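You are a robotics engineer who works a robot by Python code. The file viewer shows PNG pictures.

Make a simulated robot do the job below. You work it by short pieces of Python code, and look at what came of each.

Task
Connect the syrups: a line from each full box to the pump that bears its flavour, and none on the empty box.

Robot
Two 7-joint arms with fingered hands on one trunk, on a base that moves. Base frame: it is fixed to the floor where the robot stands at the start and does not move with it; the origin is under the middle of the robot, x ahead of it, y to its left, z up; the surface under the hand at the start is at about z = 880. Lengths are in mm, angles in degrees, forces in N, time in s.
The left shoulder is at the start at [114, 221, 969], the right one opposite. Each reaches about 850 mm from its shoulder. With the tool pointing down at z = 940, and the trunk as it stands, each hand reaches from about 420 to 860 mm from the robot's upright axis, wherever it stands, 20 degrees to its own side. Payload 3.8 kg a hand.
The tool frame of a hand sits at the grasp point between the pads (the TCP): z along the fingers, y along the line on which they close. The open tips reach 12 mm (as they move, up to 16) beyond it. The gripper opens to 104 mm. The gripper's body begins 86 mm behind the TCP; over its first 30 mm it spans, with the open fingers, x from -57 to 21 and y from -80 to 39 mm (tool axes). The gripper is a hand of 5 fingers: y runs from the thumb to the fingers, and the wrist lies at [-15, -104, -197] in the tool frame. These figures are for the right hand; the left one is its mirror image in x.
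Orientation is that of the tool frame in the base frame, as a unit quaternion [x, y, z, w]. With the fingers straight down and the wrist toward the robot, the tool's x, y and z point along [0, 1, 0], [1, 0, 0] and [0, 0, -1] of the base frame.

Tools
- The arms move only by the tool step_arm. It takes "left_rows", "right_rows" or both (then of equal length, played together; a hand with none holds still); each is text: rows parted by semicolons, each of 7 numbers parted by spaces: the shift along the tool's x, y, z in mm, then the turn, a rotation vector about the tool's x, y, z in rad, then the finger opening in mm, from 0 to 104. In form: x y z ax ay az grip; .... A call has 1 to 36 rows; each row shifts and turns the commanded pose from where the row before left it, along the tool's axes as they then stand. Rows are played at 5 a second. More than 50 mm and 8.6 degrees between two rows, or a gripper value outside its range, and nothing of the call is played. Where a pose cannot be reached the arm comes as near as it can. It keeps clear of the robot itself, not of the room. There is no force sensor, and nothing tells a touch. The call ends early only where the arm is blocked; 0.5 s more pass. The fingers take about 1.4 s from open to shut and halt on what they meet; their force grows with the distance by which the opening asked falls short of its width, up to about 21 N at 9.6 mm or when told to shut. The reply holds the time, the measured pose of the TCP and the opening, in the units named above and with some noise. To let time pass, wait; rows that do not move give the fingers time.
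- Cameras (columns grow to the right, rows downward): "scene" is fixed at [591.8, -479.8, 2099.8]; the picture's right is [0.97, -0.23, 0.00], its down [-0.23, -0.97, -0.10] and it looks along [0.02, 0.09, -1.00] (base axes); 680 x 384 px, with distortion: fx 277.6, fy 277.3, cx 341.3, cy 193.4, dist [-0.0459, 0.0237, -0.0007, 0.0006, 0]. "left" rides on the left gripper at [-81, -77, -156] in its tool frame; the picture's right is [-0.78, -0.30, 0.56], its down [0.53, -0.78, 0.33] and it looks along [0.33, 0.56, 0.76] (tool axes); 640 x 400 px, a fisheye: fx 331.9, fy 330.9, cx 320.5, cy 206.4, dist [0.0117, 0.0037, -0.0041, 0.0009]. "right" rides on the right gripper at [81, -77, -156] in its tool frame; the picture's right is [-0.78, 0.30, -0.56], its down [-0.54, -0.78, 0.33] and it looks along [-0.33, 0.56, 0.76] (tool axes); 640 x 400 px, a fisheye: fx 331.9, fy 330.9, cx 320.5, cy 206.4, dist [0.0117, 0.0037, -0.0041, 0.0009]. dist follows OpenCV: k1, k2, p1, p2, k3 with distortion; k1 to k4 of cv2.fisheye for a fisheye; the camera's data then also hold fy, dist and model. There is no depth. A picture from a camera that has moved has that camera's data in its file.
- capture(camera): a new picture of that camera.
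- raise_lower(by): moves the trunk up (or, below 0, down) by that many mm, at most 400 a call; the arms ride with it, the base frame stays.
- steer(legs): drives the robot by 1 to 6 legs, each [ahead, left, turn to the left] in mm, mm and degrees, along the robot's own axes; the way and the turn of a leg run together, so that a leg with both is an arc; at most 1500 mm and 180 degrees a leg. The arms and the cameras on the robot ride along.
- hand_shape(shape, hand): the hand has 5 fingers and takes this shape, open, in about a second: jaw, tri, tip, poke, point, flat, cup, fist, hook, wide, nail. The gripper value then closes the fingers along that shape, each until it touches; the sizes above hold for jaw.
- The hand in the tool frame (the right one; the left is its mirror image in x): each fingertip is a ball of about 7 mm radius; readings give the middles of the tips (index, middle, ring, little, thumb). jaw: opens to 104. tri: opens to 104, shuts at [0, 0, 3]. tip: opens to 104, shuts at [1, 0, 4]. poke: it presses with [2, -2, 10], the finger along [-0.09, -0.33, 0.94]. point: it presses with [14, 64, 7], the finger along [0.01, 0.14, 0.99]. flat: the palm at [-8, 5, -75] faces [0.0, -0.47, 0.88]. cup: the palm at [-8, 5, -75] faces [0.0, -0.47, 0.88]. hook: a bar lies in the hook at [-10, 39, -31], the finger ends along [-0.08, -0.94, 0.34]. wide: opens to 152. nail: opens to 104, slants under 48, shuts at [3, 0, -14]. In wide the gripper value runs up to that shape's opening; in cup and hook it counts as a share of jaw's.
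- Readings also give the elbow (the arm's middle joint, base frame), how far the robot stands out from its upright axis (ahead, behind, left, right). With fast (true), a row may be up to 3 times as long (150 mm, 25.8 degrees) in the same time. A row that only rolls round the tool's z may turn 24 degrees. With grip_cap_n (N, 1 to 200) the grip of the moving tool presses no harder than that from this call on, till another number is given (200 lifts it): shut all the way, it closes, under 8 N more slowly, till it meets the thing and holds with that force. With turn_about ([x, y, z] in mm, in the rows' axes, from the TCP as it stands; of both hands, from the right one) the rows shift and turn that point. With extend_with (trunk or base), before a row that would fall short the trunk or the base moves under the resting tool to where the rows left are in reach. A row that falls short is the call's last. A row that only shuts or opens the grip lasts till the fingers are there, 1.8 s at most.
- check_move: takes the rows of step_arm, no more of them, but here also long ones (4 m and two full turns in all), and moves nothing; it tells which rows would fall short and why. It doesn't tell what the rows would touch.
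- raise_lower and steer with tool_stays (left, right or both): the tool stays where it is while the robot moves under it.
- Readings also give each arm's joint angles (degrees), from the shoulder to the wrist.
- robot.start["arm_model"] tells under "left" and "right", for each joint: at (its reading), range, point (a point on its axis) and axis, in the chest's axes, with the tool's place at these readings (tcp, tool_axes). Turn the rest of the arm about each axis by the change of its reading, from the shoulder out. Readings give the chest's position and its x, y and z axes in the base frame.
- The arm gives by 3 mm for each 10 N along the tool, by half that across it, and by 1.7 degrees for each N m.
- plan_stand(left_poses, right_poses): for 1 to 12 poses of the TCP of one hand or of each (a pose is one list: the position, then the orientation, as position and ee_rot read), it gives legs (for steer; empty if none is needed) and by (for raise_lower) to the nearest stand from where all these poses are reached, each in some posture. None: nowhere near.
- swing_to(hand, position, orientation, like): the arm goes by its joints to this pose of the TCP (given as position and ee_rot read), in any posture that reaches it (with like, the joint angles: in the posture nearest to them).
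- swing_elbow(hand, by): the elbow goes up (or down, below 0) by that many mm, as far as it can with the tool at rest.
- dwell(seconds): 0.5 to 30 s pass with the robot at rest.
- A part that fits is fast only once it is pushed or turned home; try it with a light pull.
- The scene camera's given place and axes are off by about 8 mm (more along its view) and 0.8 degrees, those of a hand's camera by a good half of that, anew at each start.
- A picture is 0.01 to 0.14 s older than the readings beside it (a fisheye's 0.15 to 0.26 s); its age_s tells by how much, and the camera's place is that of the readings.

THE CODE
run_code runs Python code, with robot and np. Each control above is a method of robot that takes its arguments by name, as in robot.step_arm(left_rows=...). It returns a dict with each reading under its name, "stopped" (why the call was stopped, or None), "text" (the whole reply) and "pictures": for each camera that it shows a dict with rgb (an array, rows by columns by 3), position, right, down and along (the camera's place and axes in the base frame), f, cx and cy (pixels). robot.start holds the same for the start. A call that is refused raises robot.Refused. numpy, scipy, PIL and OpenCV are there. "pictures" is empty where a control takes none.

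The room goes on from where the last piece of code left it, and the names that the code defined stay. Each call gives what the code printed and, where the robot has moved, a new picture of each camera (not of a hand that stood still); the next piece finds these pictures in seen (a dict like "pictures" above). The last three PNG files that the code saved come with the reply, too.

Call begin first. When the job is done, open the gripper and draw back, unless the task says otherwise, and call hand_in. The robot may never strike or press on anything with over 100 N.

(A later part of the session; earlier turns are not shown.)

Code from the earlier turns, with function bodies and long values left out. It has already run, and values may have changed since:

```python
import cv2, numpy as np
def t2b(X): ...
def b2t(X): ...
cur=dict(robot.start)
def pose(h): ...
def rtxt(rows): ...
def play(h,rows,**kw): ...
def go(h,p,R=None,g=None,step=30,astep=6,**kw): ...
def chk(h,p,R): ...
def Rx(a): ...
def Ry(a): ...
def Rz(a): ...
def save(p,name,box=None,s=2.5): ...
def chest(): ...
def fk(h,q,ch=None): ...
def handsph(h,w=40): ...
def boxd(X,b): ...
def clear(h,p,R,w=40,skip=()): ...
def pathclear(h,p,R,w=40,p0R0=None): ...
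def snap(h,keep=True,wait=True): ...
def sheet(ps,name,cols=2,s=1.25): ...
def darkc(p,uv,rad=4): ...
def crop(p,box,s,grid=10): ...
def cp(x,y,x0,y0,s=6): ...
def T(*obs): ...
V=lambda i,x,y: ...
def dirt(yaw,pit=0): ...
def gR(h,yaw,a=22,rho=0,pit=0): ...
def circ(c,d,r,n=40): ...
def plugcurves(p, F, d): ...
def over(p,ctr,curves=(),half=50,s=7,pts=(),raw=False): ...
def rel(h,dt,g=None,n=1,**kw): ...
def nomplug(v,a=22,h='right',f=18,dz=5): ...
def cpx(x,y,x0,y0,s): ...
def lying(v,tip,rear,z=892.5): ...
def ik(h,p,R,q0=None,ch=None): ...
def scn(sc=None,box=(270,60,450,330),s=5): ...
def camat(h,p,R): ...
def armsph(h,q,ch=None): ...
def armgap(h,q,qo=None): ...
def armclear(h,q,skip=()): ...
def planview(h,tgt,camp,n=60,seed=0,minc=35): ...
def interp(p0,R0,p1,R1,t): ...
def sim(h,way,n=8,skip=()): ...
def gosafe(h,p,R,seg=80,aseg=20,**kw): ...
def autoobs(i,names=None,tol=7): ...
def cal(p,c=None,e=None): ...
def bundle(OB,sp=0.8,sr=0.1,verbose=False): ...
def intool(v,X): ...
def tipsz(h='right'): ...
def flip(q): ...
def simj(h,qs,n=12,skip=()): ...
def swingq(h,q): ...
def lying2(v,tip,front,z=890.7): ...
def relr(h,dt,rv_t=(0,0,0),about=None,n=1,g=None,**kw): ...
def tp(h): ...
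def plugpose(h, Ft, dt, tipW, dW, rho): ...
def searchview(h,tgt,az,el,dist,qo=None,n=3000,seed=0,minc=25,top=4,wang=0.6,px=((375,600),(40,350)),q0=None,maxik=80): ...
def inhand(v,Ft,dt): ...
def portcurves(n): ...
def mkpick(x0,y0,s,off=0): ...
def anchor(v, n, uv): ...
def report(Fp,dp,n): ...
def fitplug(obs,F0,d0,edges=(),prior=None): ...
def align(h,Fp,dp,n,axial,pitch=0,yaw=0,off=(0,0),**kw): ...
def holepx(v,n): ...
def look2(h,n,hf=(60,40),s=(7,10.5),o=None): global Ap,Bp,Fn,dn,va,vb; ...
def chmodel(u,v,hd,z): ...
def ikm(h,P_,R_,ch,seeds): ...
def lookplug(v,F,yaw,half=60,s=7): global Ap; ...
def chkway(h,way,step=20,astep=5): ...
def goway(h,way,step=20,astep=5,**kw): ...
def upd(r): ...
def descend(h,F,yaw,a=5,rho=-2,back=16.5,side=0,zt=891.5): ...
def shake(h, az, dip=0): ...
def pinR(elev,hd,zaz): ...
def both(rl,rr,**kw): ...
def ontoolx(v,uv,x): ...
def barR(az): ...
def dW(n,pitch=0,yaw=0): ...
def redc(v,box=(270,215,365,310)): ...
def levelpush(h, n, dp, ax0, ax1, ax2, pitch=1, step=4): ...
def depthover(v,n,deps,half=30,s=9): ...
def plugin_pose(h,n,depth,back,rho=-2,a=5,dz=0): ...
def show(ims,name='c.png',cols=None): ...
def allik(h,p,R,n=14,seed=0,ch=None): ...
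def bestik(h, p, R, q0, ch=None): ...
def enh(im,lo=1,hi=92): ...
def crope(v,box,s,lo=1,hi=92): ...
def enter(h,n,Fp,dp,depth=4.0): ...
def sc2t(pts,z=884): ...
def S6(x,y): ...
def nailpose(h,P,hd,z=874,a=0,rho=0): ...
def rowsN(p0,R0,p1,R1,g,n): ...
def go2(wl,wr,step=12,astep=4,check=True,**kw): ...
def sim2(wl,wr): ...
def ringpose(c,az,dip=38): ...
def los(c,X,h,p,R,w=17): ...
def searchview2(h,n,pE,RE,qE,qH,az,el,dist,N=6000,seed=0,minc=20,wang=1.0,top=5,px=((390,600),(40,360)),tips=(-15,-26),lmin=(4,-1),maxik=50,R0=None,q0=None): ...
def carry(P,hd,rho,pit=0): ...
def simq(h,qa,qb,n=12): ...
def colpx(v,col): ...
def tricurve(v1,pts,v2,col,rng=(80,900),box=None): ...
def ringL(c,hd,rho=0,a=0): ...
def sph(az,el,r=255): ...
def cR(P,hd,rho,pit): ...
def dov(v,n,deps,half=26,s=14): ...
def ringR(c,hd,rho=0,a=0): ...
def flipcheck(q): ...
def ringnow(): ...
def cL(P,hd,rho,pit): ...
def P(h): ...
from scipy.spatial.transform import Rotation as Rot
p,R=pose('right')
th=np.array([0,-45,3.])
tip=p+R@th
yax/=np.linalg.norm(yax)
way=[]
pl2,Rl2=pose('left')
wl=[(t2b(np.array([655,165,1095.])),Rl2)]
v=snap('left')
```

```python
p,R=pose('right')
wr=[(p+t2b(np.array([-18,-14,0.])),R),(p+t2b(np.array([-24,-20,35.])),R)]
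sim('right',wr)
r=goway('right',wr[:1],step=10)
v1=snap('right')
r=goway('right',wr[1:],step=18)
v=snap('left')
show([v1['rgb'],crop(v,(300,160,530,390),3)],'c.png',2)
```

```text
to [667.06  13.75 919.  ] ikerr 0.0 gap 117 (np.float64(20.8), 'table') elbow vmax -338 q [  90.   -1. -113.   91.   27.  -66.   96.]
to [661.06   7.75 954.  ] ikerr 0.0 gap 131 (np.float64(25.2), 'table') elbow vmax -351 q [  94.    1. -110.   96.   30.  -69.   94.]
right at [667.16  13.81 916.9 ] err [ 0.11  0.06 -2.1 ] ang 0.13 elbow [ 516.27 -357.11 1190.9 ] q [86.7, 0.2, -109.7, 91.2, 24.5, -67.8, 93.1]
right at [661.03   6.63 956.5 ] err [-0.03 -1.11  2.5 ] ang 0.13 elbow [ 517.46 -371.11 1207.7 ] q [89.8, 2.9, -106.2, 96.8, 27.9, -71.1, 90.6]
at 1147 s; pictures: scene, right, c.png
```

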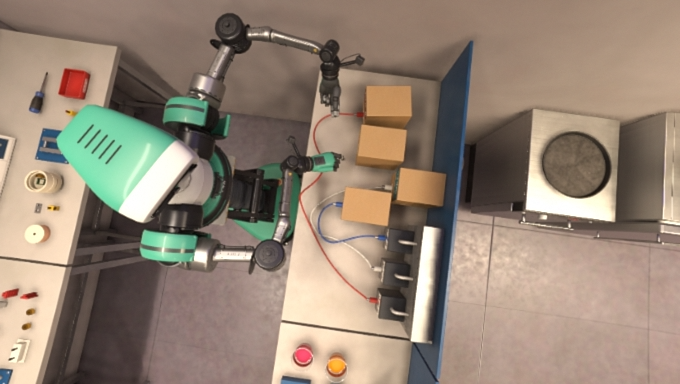

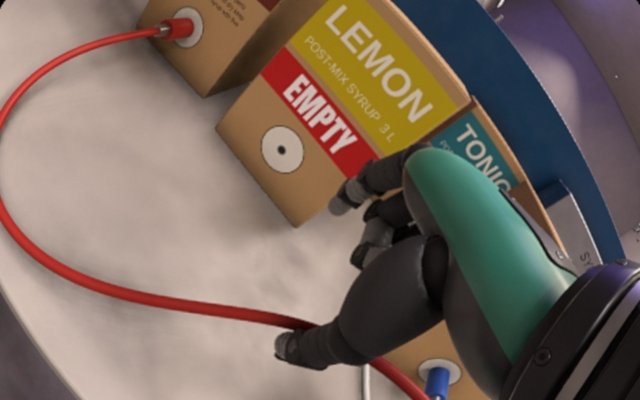

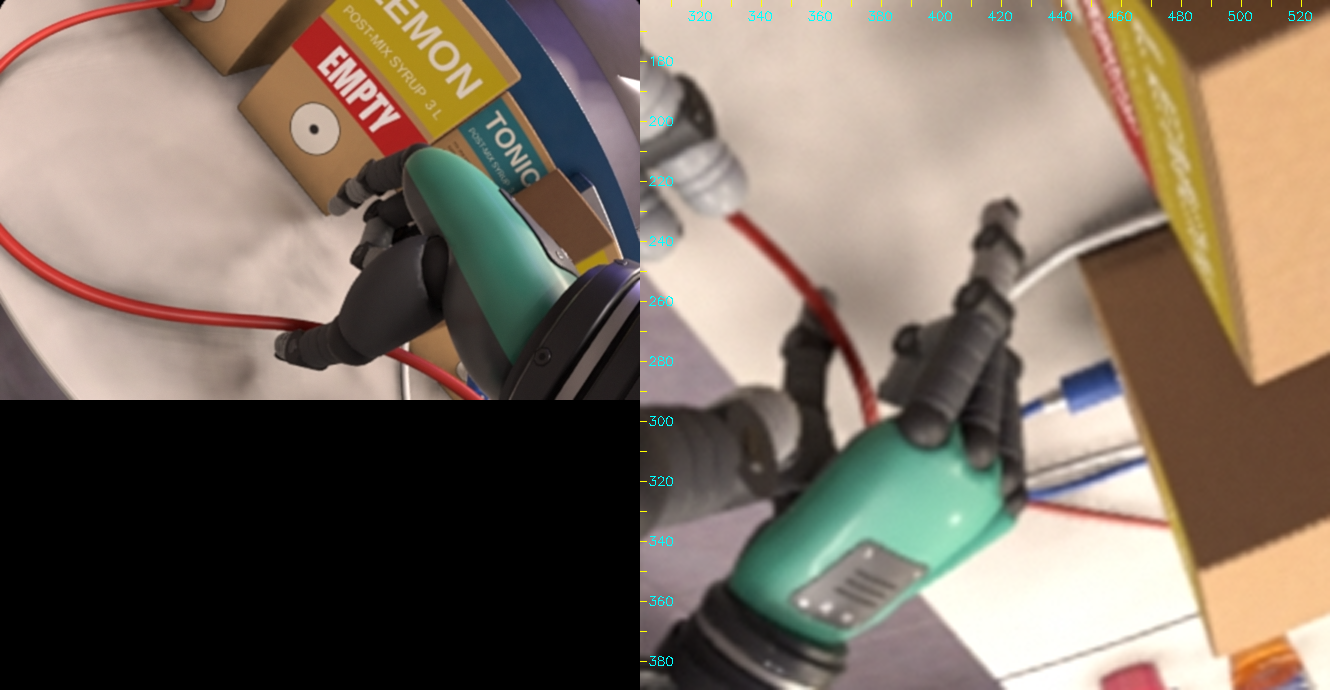

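```python
p,R=pose('right')
print(np.round([b2t(R[:,i]) for i in range(3)],2), b2t(p+R@th))
xax=R[:,0].copy(); xax[2]=0; xax/=np.linalg.norm(xax)
way=[]
for ang,tp_ in [(0,[640,-15,905]),(18,[640,-15,903]),(33,[640,-15,918])]:
    R2=Rot.from_rotvec(np.radians(ang)*xax).as_matrix()@R
    p2=t2b(np.array(tp_,float))-R2@th
    print(ang,b2t(p2),np.round(b2t(R2[:,2]),2), 'idx',b2t(p2+R2@np.array([0,46,5.])),'cam',b2t(p2+R2@np.array([81,-77,-156.])),'knuckle',b2t(p2+R2@np.array([-45,55,-70.])))
    way.append((p2,R2))
sim('right',way)
```

```text
[[-0.36  0.93 -0.08]
 [ 0.88  0.37  0.29]
 [ 0.29  0.04 -0.96]] [622.32  -9.85 940.57]
0 [678.89   1.56 920.73] [ 0.29  0.04 -0.96] idx [721.02  18.77 929.1 ] cam [ 535.53   42.57 1041.52] knuckle [ 723.33  -22.38 1006.76]
18 [681.49   2.58 904.9 ] [ 0.01 -0.08 -1.  ] idx [723.95  19.93 898.8 ] cam [ 578.27   59.34 1056.39] knuckle [749.19 -12.23 976.64]
33 [680.52   2.2  908.18] [-0.23 -0.17 -0.96] idx [720.05  18.4  890.41] cam [ 616.19   74.21 1074.01] knuckle [763.68  -6.55 962.56]
to [678.89   1.56 920.73] ikerr 0.0 gap 133 (np.float64(22.6), 'table') elbow vmax -368 q [  87.    3. -109.   92.   25.  -66.   91.]
to [681.49   2.58 904.9 ] ikerr 0.0 gap 96 (np.float64(10.8), 'table') elbow vmax -345 q [  86.   -2. -104.   78.   49.  -63.   71.]
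to [680.52   2.2  908.18] ikerr 0.0 gap 66 (np.float64(4.7), 'empty') elbow vmax -312 q [ 85.  -8. -98.  61.  67. -69.  52.]
at 1147 s; pictures: none, as the robot has not moved
```

```python
wl=[(t2b(np.array([660,180,1125.])),Rl2)]
sim('left',wl)
r=goway('left',wl,step=15)
way=[]
for ang,tp_ in [(0,[632,-20,915]),(15,[630,-22,912]),(28,[625,-25,922])]:
    R2=Rot.from_rotvec(np.radians(ang)*xax).as_matrix()@R
    p2=t2b(np.array(tp_,float))-R2@th
    way.append((p2,R2))
sim('right',way)
```

```text
to [ 660.  180. 1125.] ikerr 0.0 gap 133 (np.float64(90.1), 'cola') elbow vmax 338 q [ 112.   78. -101.   88.  -57.   89.  -70.]
left at [ 659.37  181.45 1125.8 ] err [-0.63  1.45  0.8 ] ang 0.06 elbow [ 301.67  336.99 1256.7 ] q [111.3, 78.5, -100.5, 87.8, -57.2, 89.1, -69.5]
to [670.89  -3.44 930.73] ikerr 0.0 gap 155 (np.float64(32.6), 'table') elbow vmax -370 q [  88.    4. -108.   95.   25.  -68.   92.]
to [671.34  -4.48 916.25] ikerr 0.0 gap 132 (np.float64(23.3), 'table') elbow vmax -361 q [  88.    1. -104.   85.   45.  -65.   76.]
to [666.16  -7.55 916.05] ikerr 0.0 gap 107 (np.float64(18.3), 'table') elbow vmax -342 q [  87.   -2. -100.   74.   62.  -68.   61.]
at 1148 s; pictures: scene, left
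```

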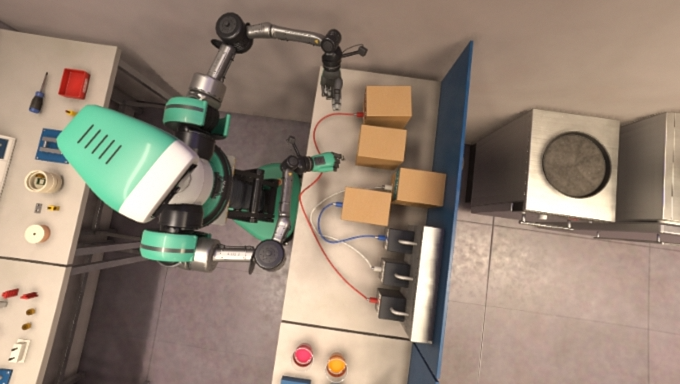

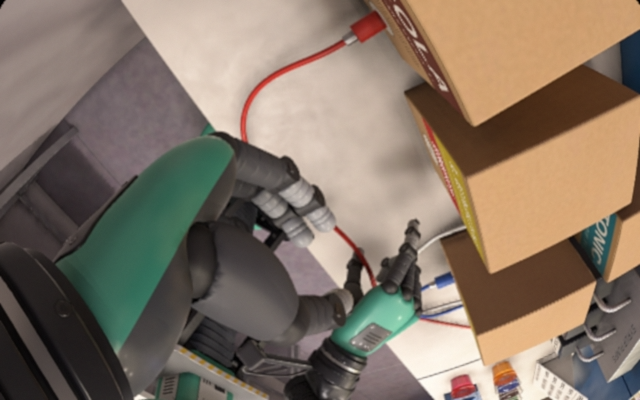

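```python
r=goway('right',way,step=6,astep=4)
v1=snap('right')
r=play('right',[[0,0,0,0,0,0,100],[0,0,0,0,0,0,100]]); tp('right'); print(tipsz('right'))
v2=snap('right')
show([v1['rgb'],v2['rgb']],'c.png',2)
scn(box=(260,70,440,330),s=4)
```

```text
right at [666.48  -5.63 915.  ] err [ 0.32  1.93 -1.05] ang 0.15 elbow [ 510.95 -340.19 1199.8 ] q [86.4, -2.6, -100.6, 73.9, 61.3, -67.8, 61.5]
right w 96.6 [  1.   57.    2.9  -8.6  -3.6 -47.2  -0.1 -58.4   1.7] t 1152.4
[899.96 961.46 923.76]
at 1153 s; pictures: scene, right, c.png, s.png
```

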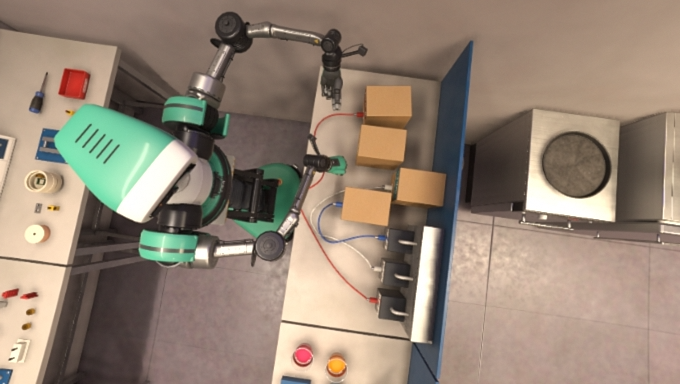

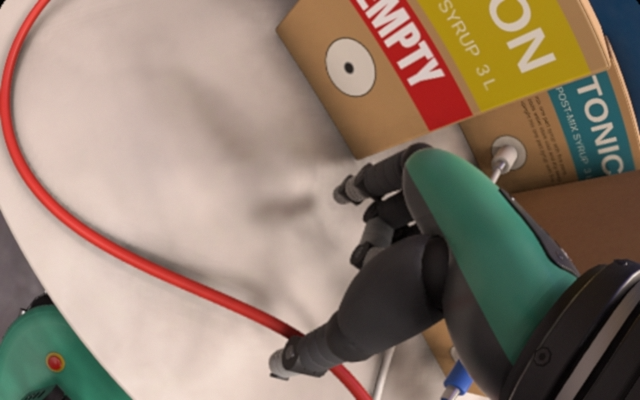

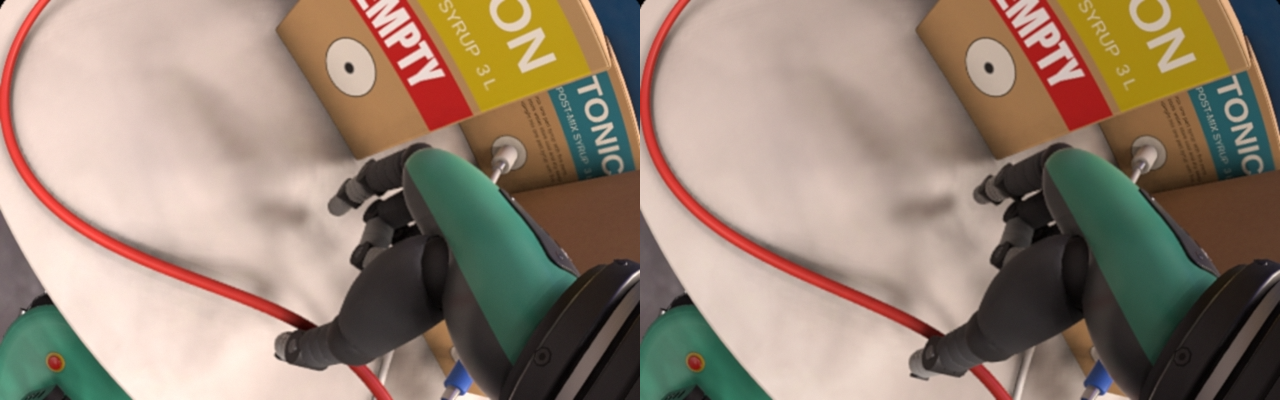

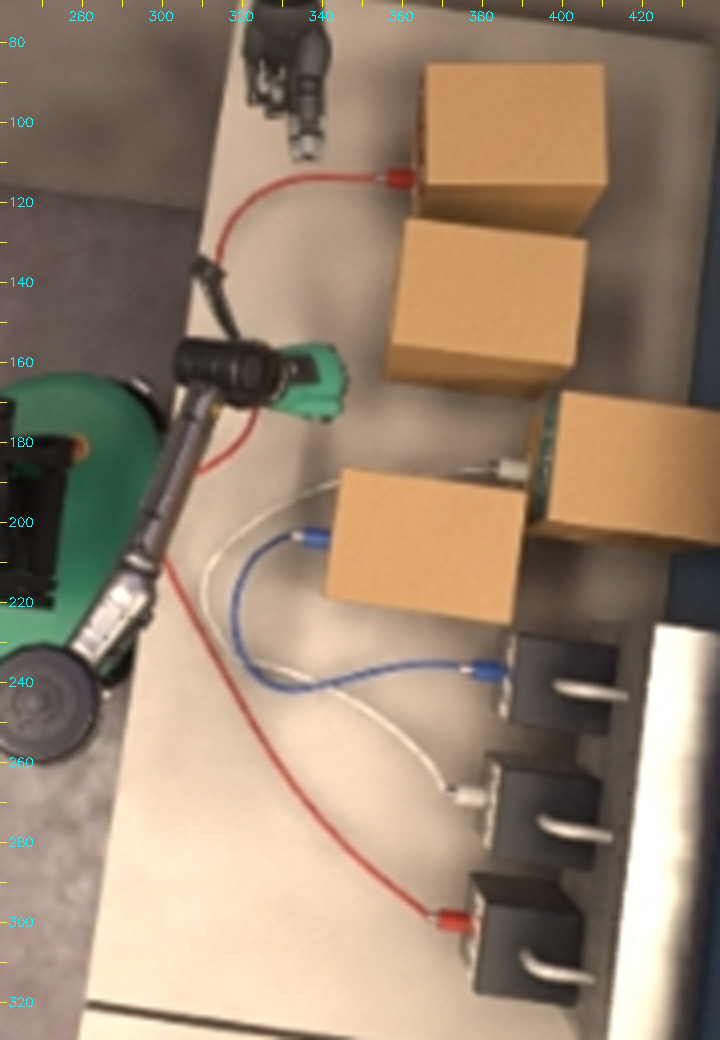

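```python
p,R=pose('right')
wr=[(p+t2b(np.array([0,0,25.])),R),(p+t2b(np.array([-4,-5,55.])),R)]
sim('right',wr)
r=goway('right',wr[:1],step=12)
v1=snap('right')
r=goway('right',wr[1:],step=12)
v2=snap('right')
show([v1['rgb'],v2['rgb']],'c.png',2)
scn(box=(260,70,440,330),s=4)
```

```text
to [664.5   -5.75 939.  ] ikerr 0.0 gap 104 (np.float64(19.4), 'table') elbow vmax -340 q [ 88.  -2. -99.  75.  63. -70.  61.]
to [660.5  -10.75 969.  ] ikerr 0.0 gap 105 (np.float64(26.3), 'empty') elbow vmax -344 q [ 91.  -0. -97.  79.  65. -73.  61.]
right at [665.51  -7.82 940.7 ] err [ 1.01 -2.08  1.7 ] ang 0.11 elbow [ 516.24 -346.72 1198.4 ] q [86.1, -1.3, -95.8, 75.9, 60.1, -72.1, 60.0]
right at [660.39  -8.72 967.3 ] err [-0.11  2.03 -1.7 ] ang 0.08 elbow [ 519.41 -353.01 1210.4 ] q [88.2, 0.0, -93.6, 79.0, 61.4, -75.1, 60.0]
at 1156 s; pictures: scene, right, c.png, s.png
```

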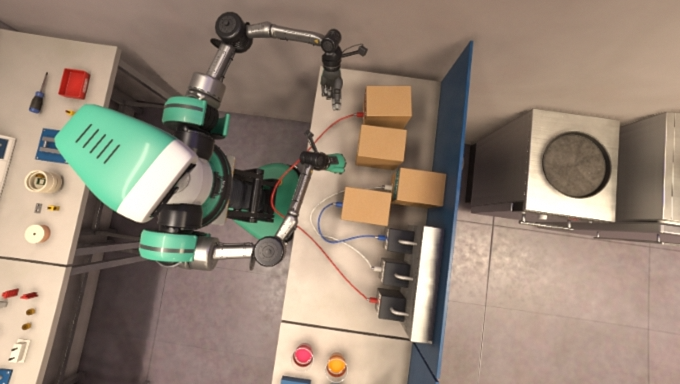

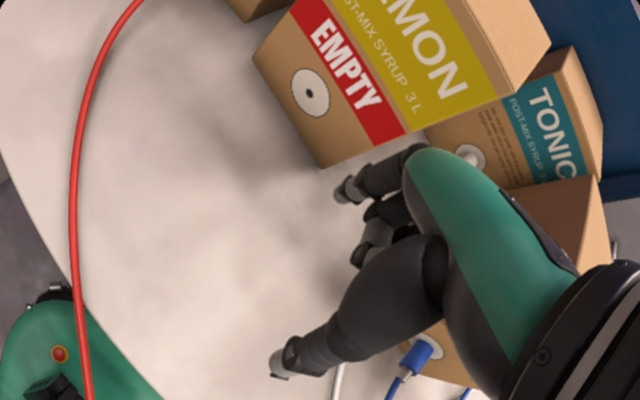

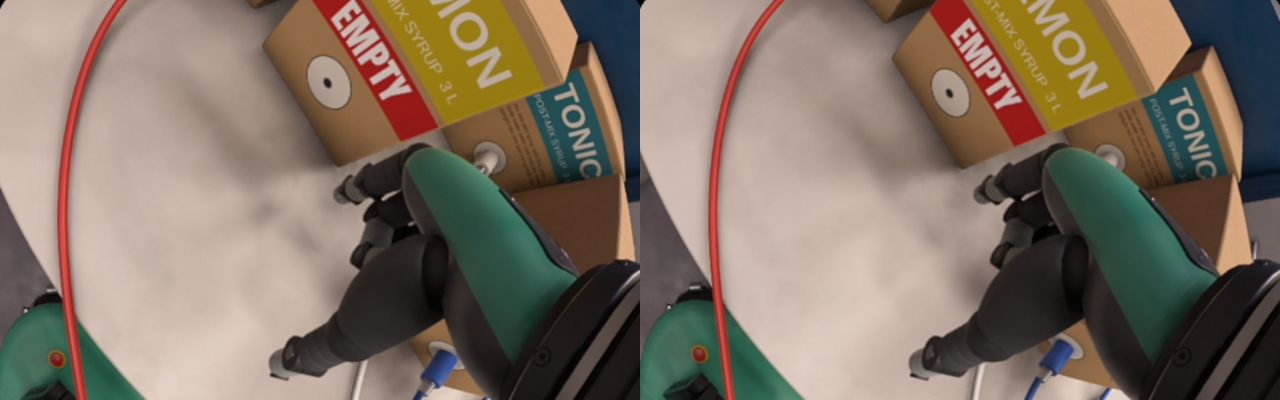

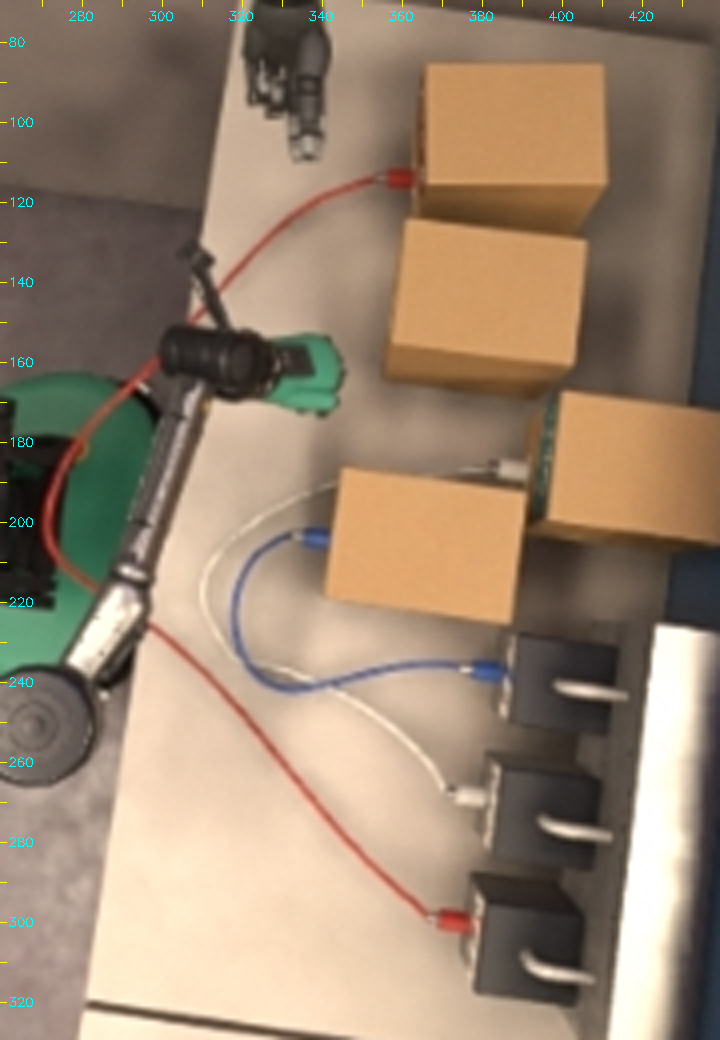

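```python
print(cur['stands out'], cur['robot x, y, heading'], cur['chest position'])
def Rd(head,pitch=0):
    # fingers down, y axis toward heading (table frame), pitched forward
    h=np.radians(head); y=np.array([np.cos(h),np.sin(h),0]); z=np.array([0,0,-1.]); x=np.cross(y,z)
    M=np.column_stack([t2b(x),t2b(y),t2b(z)])
    return M@Rot.from_rotvec([-np.radians(pitch),0,0]).as_matrix()
p,R=pose('right')
Rv=Rd(20,30)
print(np.round([b2t(Rv[:,i]) for i in range(3)],2), b2t(Rv@np.array([-0.33,0.56,0.76])))
Rm=Rd(22,10)
way=[(t2b(np.array([645,-40,1030.])),Rm),(t2b(np.array([640,-200,1080.])),Rv),(t2b(np.array([700,-390,1060.])),Rv)]
sim('right',way)
```

```text
[528.0, 352.0, 557.0, 352.0] [129.5, -226.5, -20.1] [112.2, -222.0, 1240.4]
[[-0.34  0.94  0.  ]
 [ 0.81  0.3   0.5 ]
 [ 0.47  0.17 -0.87]] [ 0.93 -0.01 -0.38]
to [ 645.  -40. 1030.] ikerr 0.0 gap 115 (np.float64(35.7), 'empty') elbow vmax -364 q [ 92.  16. -94. 109.  41. -74.  80.]
to [ 640. -200. 1080.] ikerr 0.0 gap 191 (np.float64(33.4), 'lemon') elbow vmax -456 q [ 92.  54. -98. 141.  16. -68.  86.]
to [ 700. -390. 1060.] ikerr 0.0 gap 295 (np.float64(43.4), 'lemon') elbow vmax -622 q [  94.   87. -102.  130.   26.  -28.   63.]
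at 1156 s; pictures: none, as the robot has not moved
```

```python
way=[(t2b(np.array([645,-40,1040.])),Rm),(t2b(np.array([645,-120,1120.])),Rd(20,20)),(t2b(np.array([660,-280,1120.])),Rv),(t2b(np.array([690,-390,1060.])),Rv)]
sim('right',way)
r=goway('right',way,step=18,astep=5)
v=snap('right')
import cv2
show([cv2.resize(v['rgb'],None,fx=2,fy=2,interpolation=cv2.INTER_CUBIC)],'c.png',1)
```

```text
to [ 645.  -40. 1040.] ikerr 0.0 gap 115 (np.float64(35.7), 'empty') elbow vmax -364 q [ 92.  16. -93. 109.  42. -75.  80.]
to [ 645. -120. 1120.] ikerr 0.0 gap 178 (np.float64(38.2), 'lemon') elbow vmax -445 q [ 98.  34. -89. 127.  40. -77.  80.]
to [ 660. -280. 1120.] ikerr 0.0 gap 247 (np.float64(63.4), 'lemon') elbow vmax -541 q [ 94.  73. -91. 142.  29. -53.  72.]
to [ 690. -390. 1060.] ikerr 0.0 gap 342 (np.float64(75.0), 'lemon') elbow vmax -661 q [ 88.  88. -97. 132.  26. -28.  63.]
right at [ 690.9  -393.76 1060.7 ] err [ 0.9  -3.76  0.7 ] ang 0.29 elbow [ 266.26 -677.16 1231.4 ] q [86.2, 88.9, -94.1, 132.0, 27.2, -27.6, 61.6]
at 1163 s; pictures: scene, right, c.png
```

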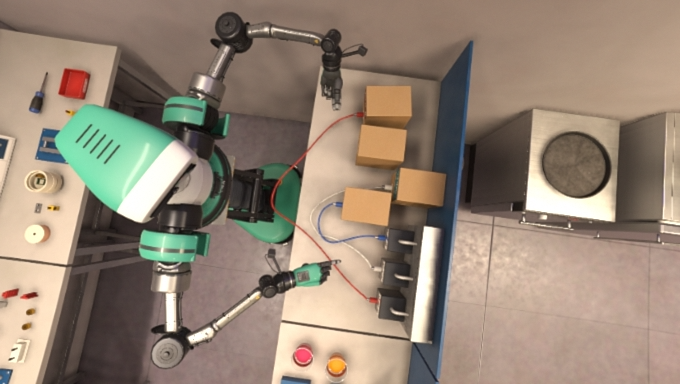

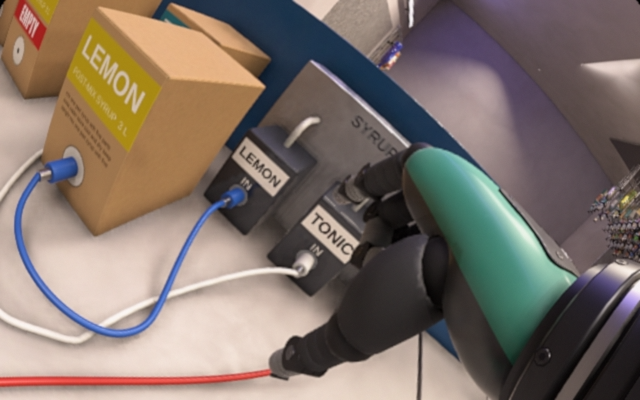

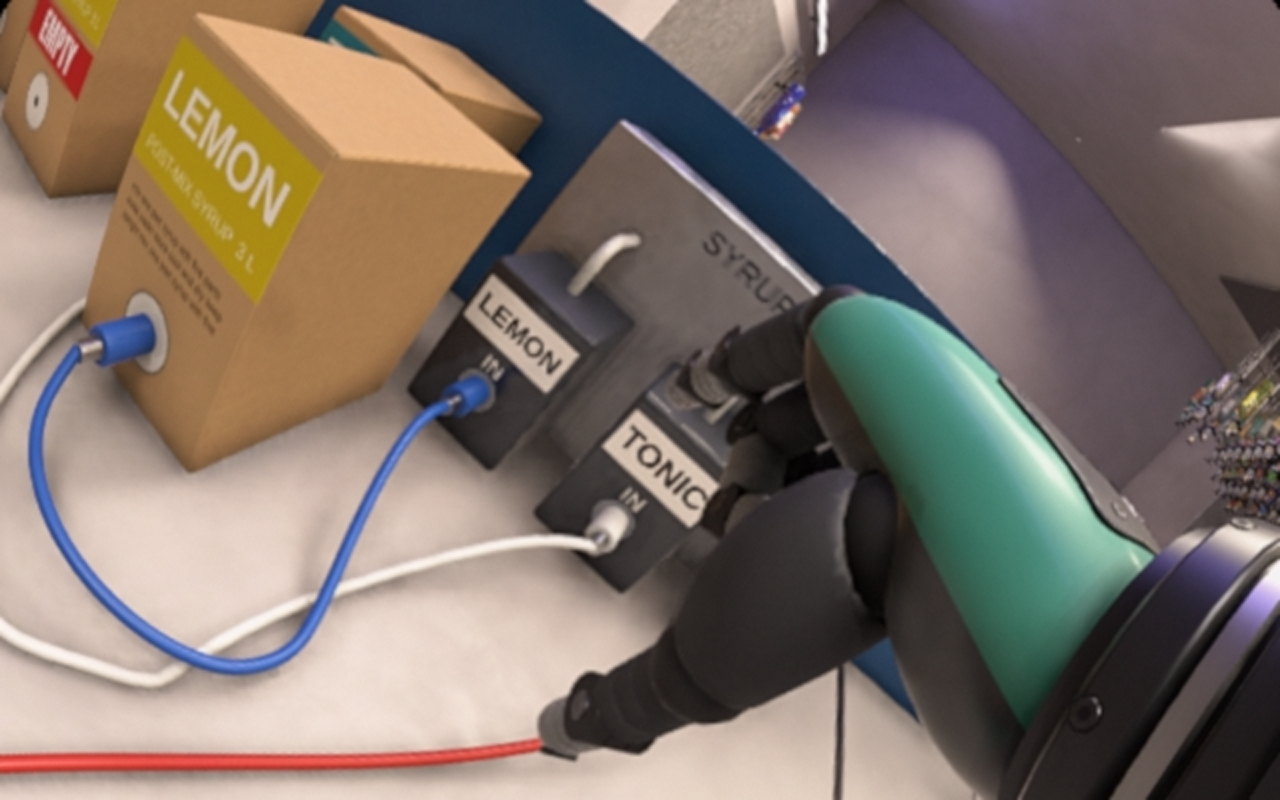

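```python
way=[(t2b(np.array([740,-520,1050.])),Rd(-10,15))]
sim('right',way)
```

```text
to [ 740. -520. 1050.] ikerr 0.0 gap 342 (np.float64(149.9), 'pumps') elbow vmax -671 q [ 90.  82. -91. 116.  44. -54.  61.]
at 1163 s; pictures: none, as the robot has not moved
```

```python
r=goway('right',way,step=18,astep=5)
v=snap('right')
show([cv2.resize(v['rgb'],None,fx=2,fy=2,interpolation=cv2.INTER_CUBIC)],'c.png',1)
```

```text
right at [ 739.54 -518.51 1048.7 ] err [-0.46  1.49 -1.3 ] ang 0.37 elbow [ 301.07 -671.29 1233.  ] q [88.0, 81.9, -89.3, 115.9, 43.9, -53.4, 61.3]
at 1165 s; pictures: scene, right, c.png
```

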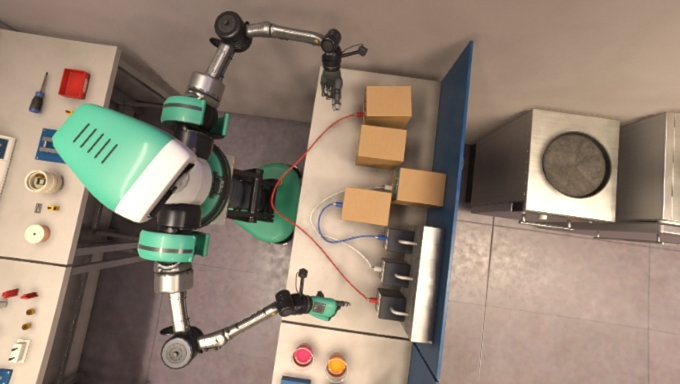

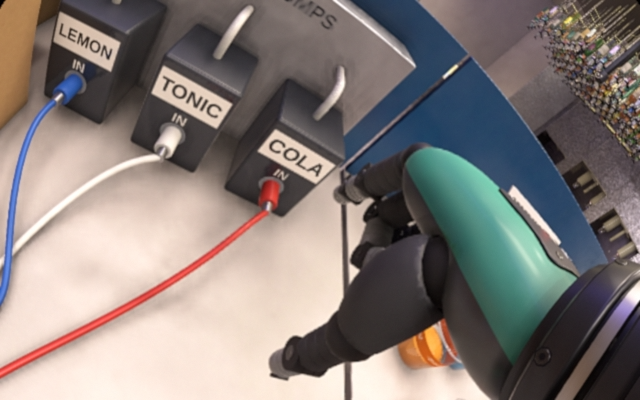

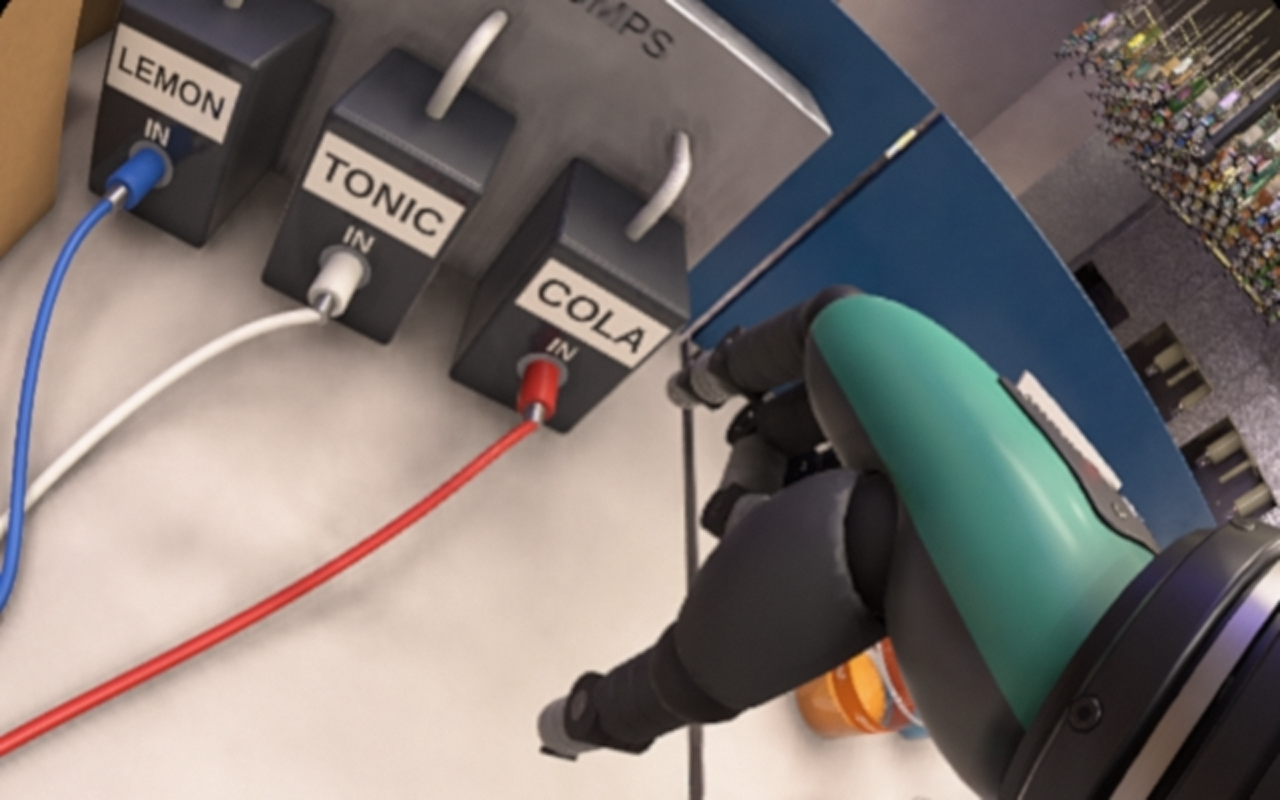

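```python
way=[(t2b(np.array([680,-480,1130.])),Rd(-5,15))]
sim('right',way)
r=goway('right',way,step=18,astep=5)
v=snap('left')
show([cv2.resize(v['rgb'],None,fx=2,fy=2,interpolation=cv2.INTER_CUBIC)],'c.png',1)
scn(box=(200,70,460,340),s=4)
```

```text
to [ 680. -480. 1130.] ikerr 0.0 gap 342 (np.float64(161.4), 'pumps') elbow vmax -672 q [ 95.  89. -82. 130.  56. -63.  55.]
right at [ 678.08 -480.08 1131.2 ] err [-1.92 -0.08  1.2 ] ang 0.15 elbow [ 270.48 -678.96 1238.7 ] q [95.3, 88.7, -80.3, 129.8, 57.3, -64.7, 54.0]
at 1168 s; pictures: scene, right, c.png, s.png
```

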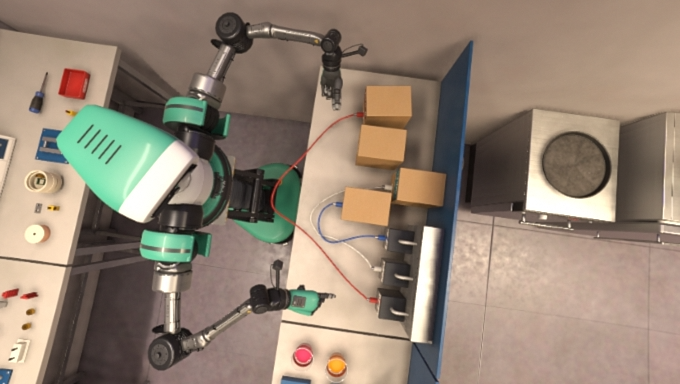

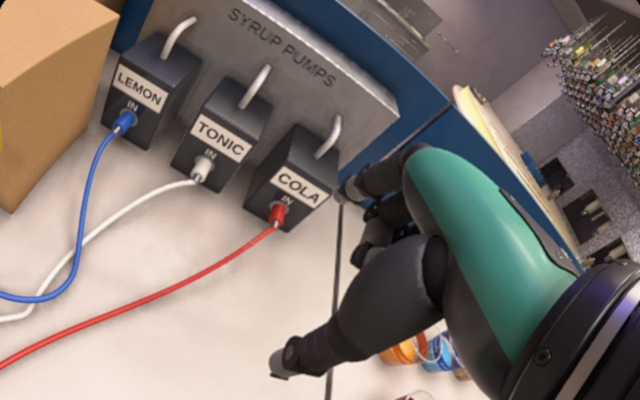

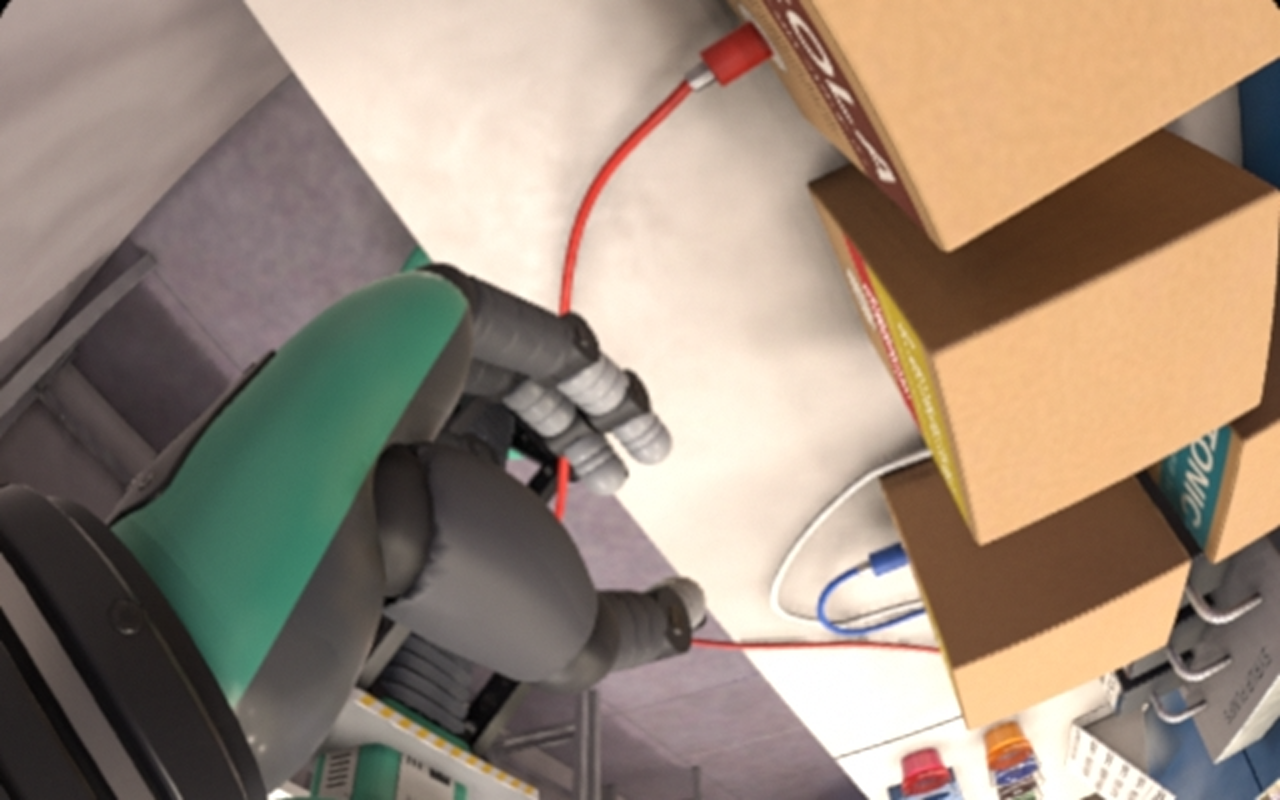

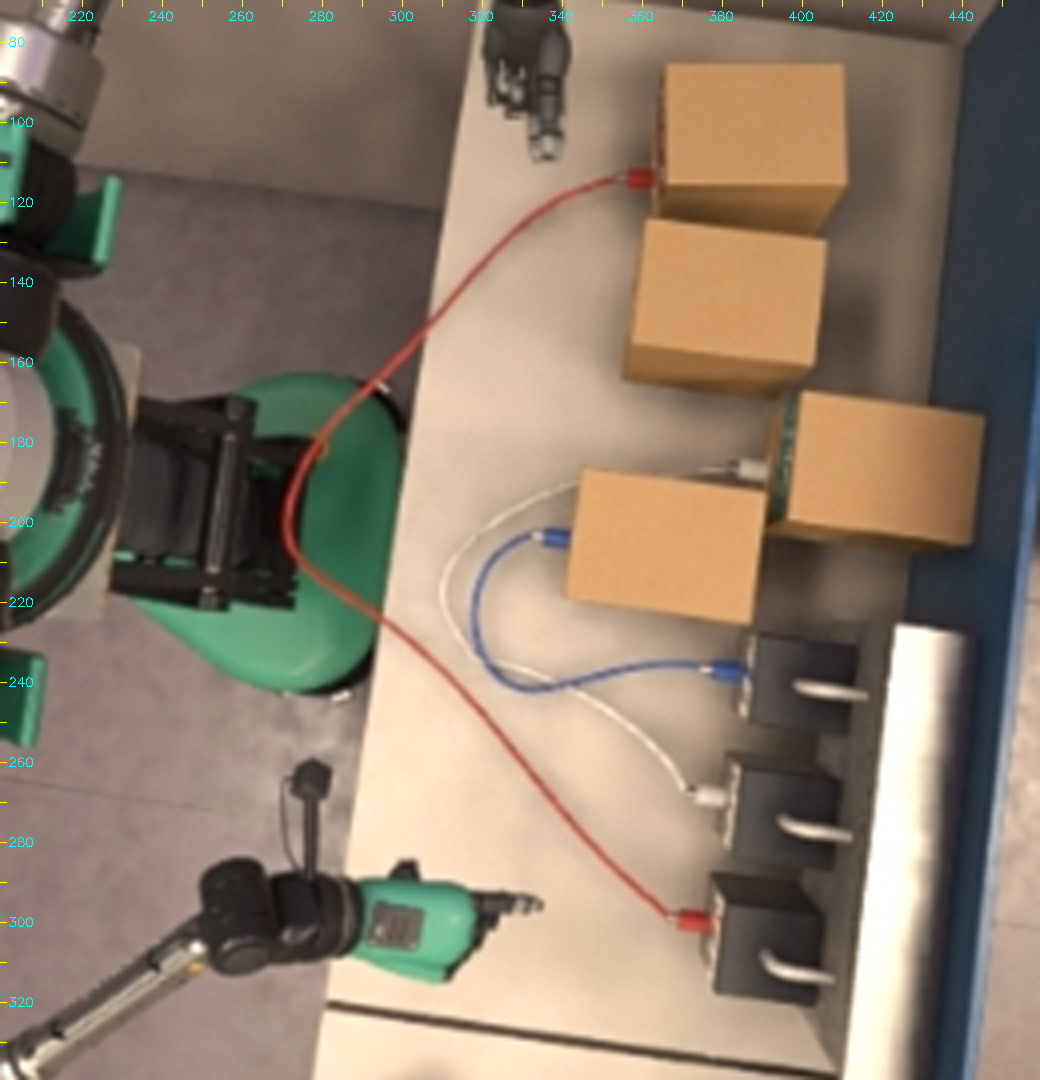

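```python
r=play('left',[[0,0,0,0,0,0,90]])
r=robot.steer(legs=[[-80,0,0]]); upd(r); print(r['stopped'], r['robot x, y, heading'])
r=robot.dwell(seconds=4); upd(r)
print(P('left'),P('right'))
s0=robot.start['pictures']['scene']; s1=robot.capture(camera='scene')['pictures']['scene']
box=(270,60,460,384)
show([crop(s0,box,3),crop(s1,box,3)],'c.png',2)
```

```text
None [45.2, -197.9, -20.2]
[ 579.2  180.1 1125.8] [ 598.8 -480.4 1131.5]
at 1174 s; pictures: scene, right, left, c.png
```

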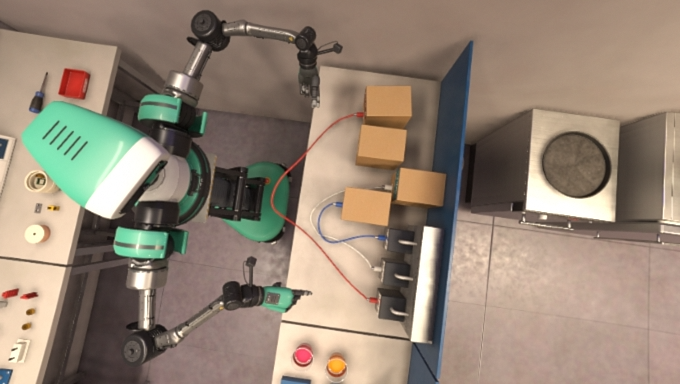

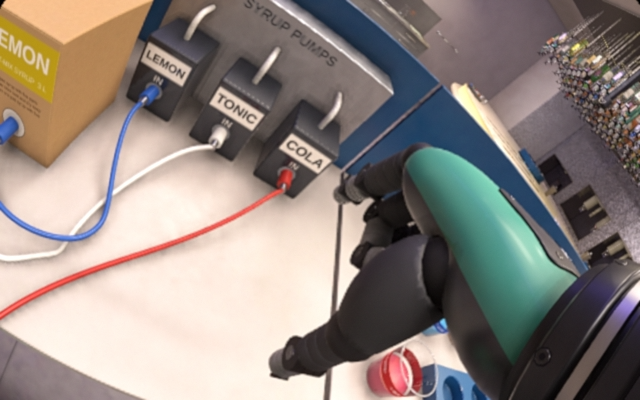

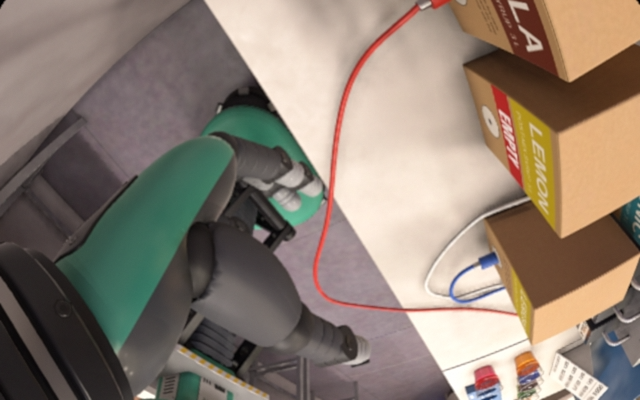

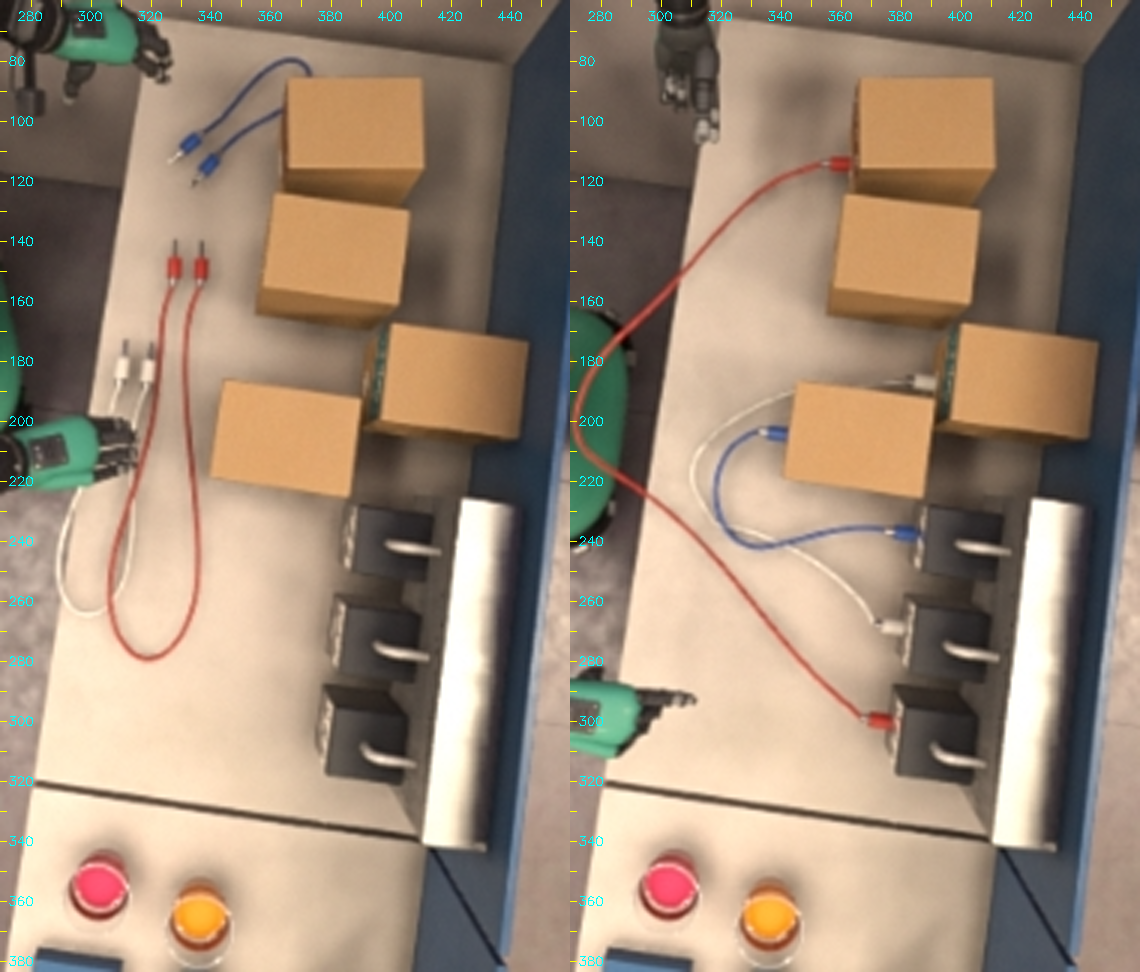

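Request:
hand_in()

```text
Handed in.
```

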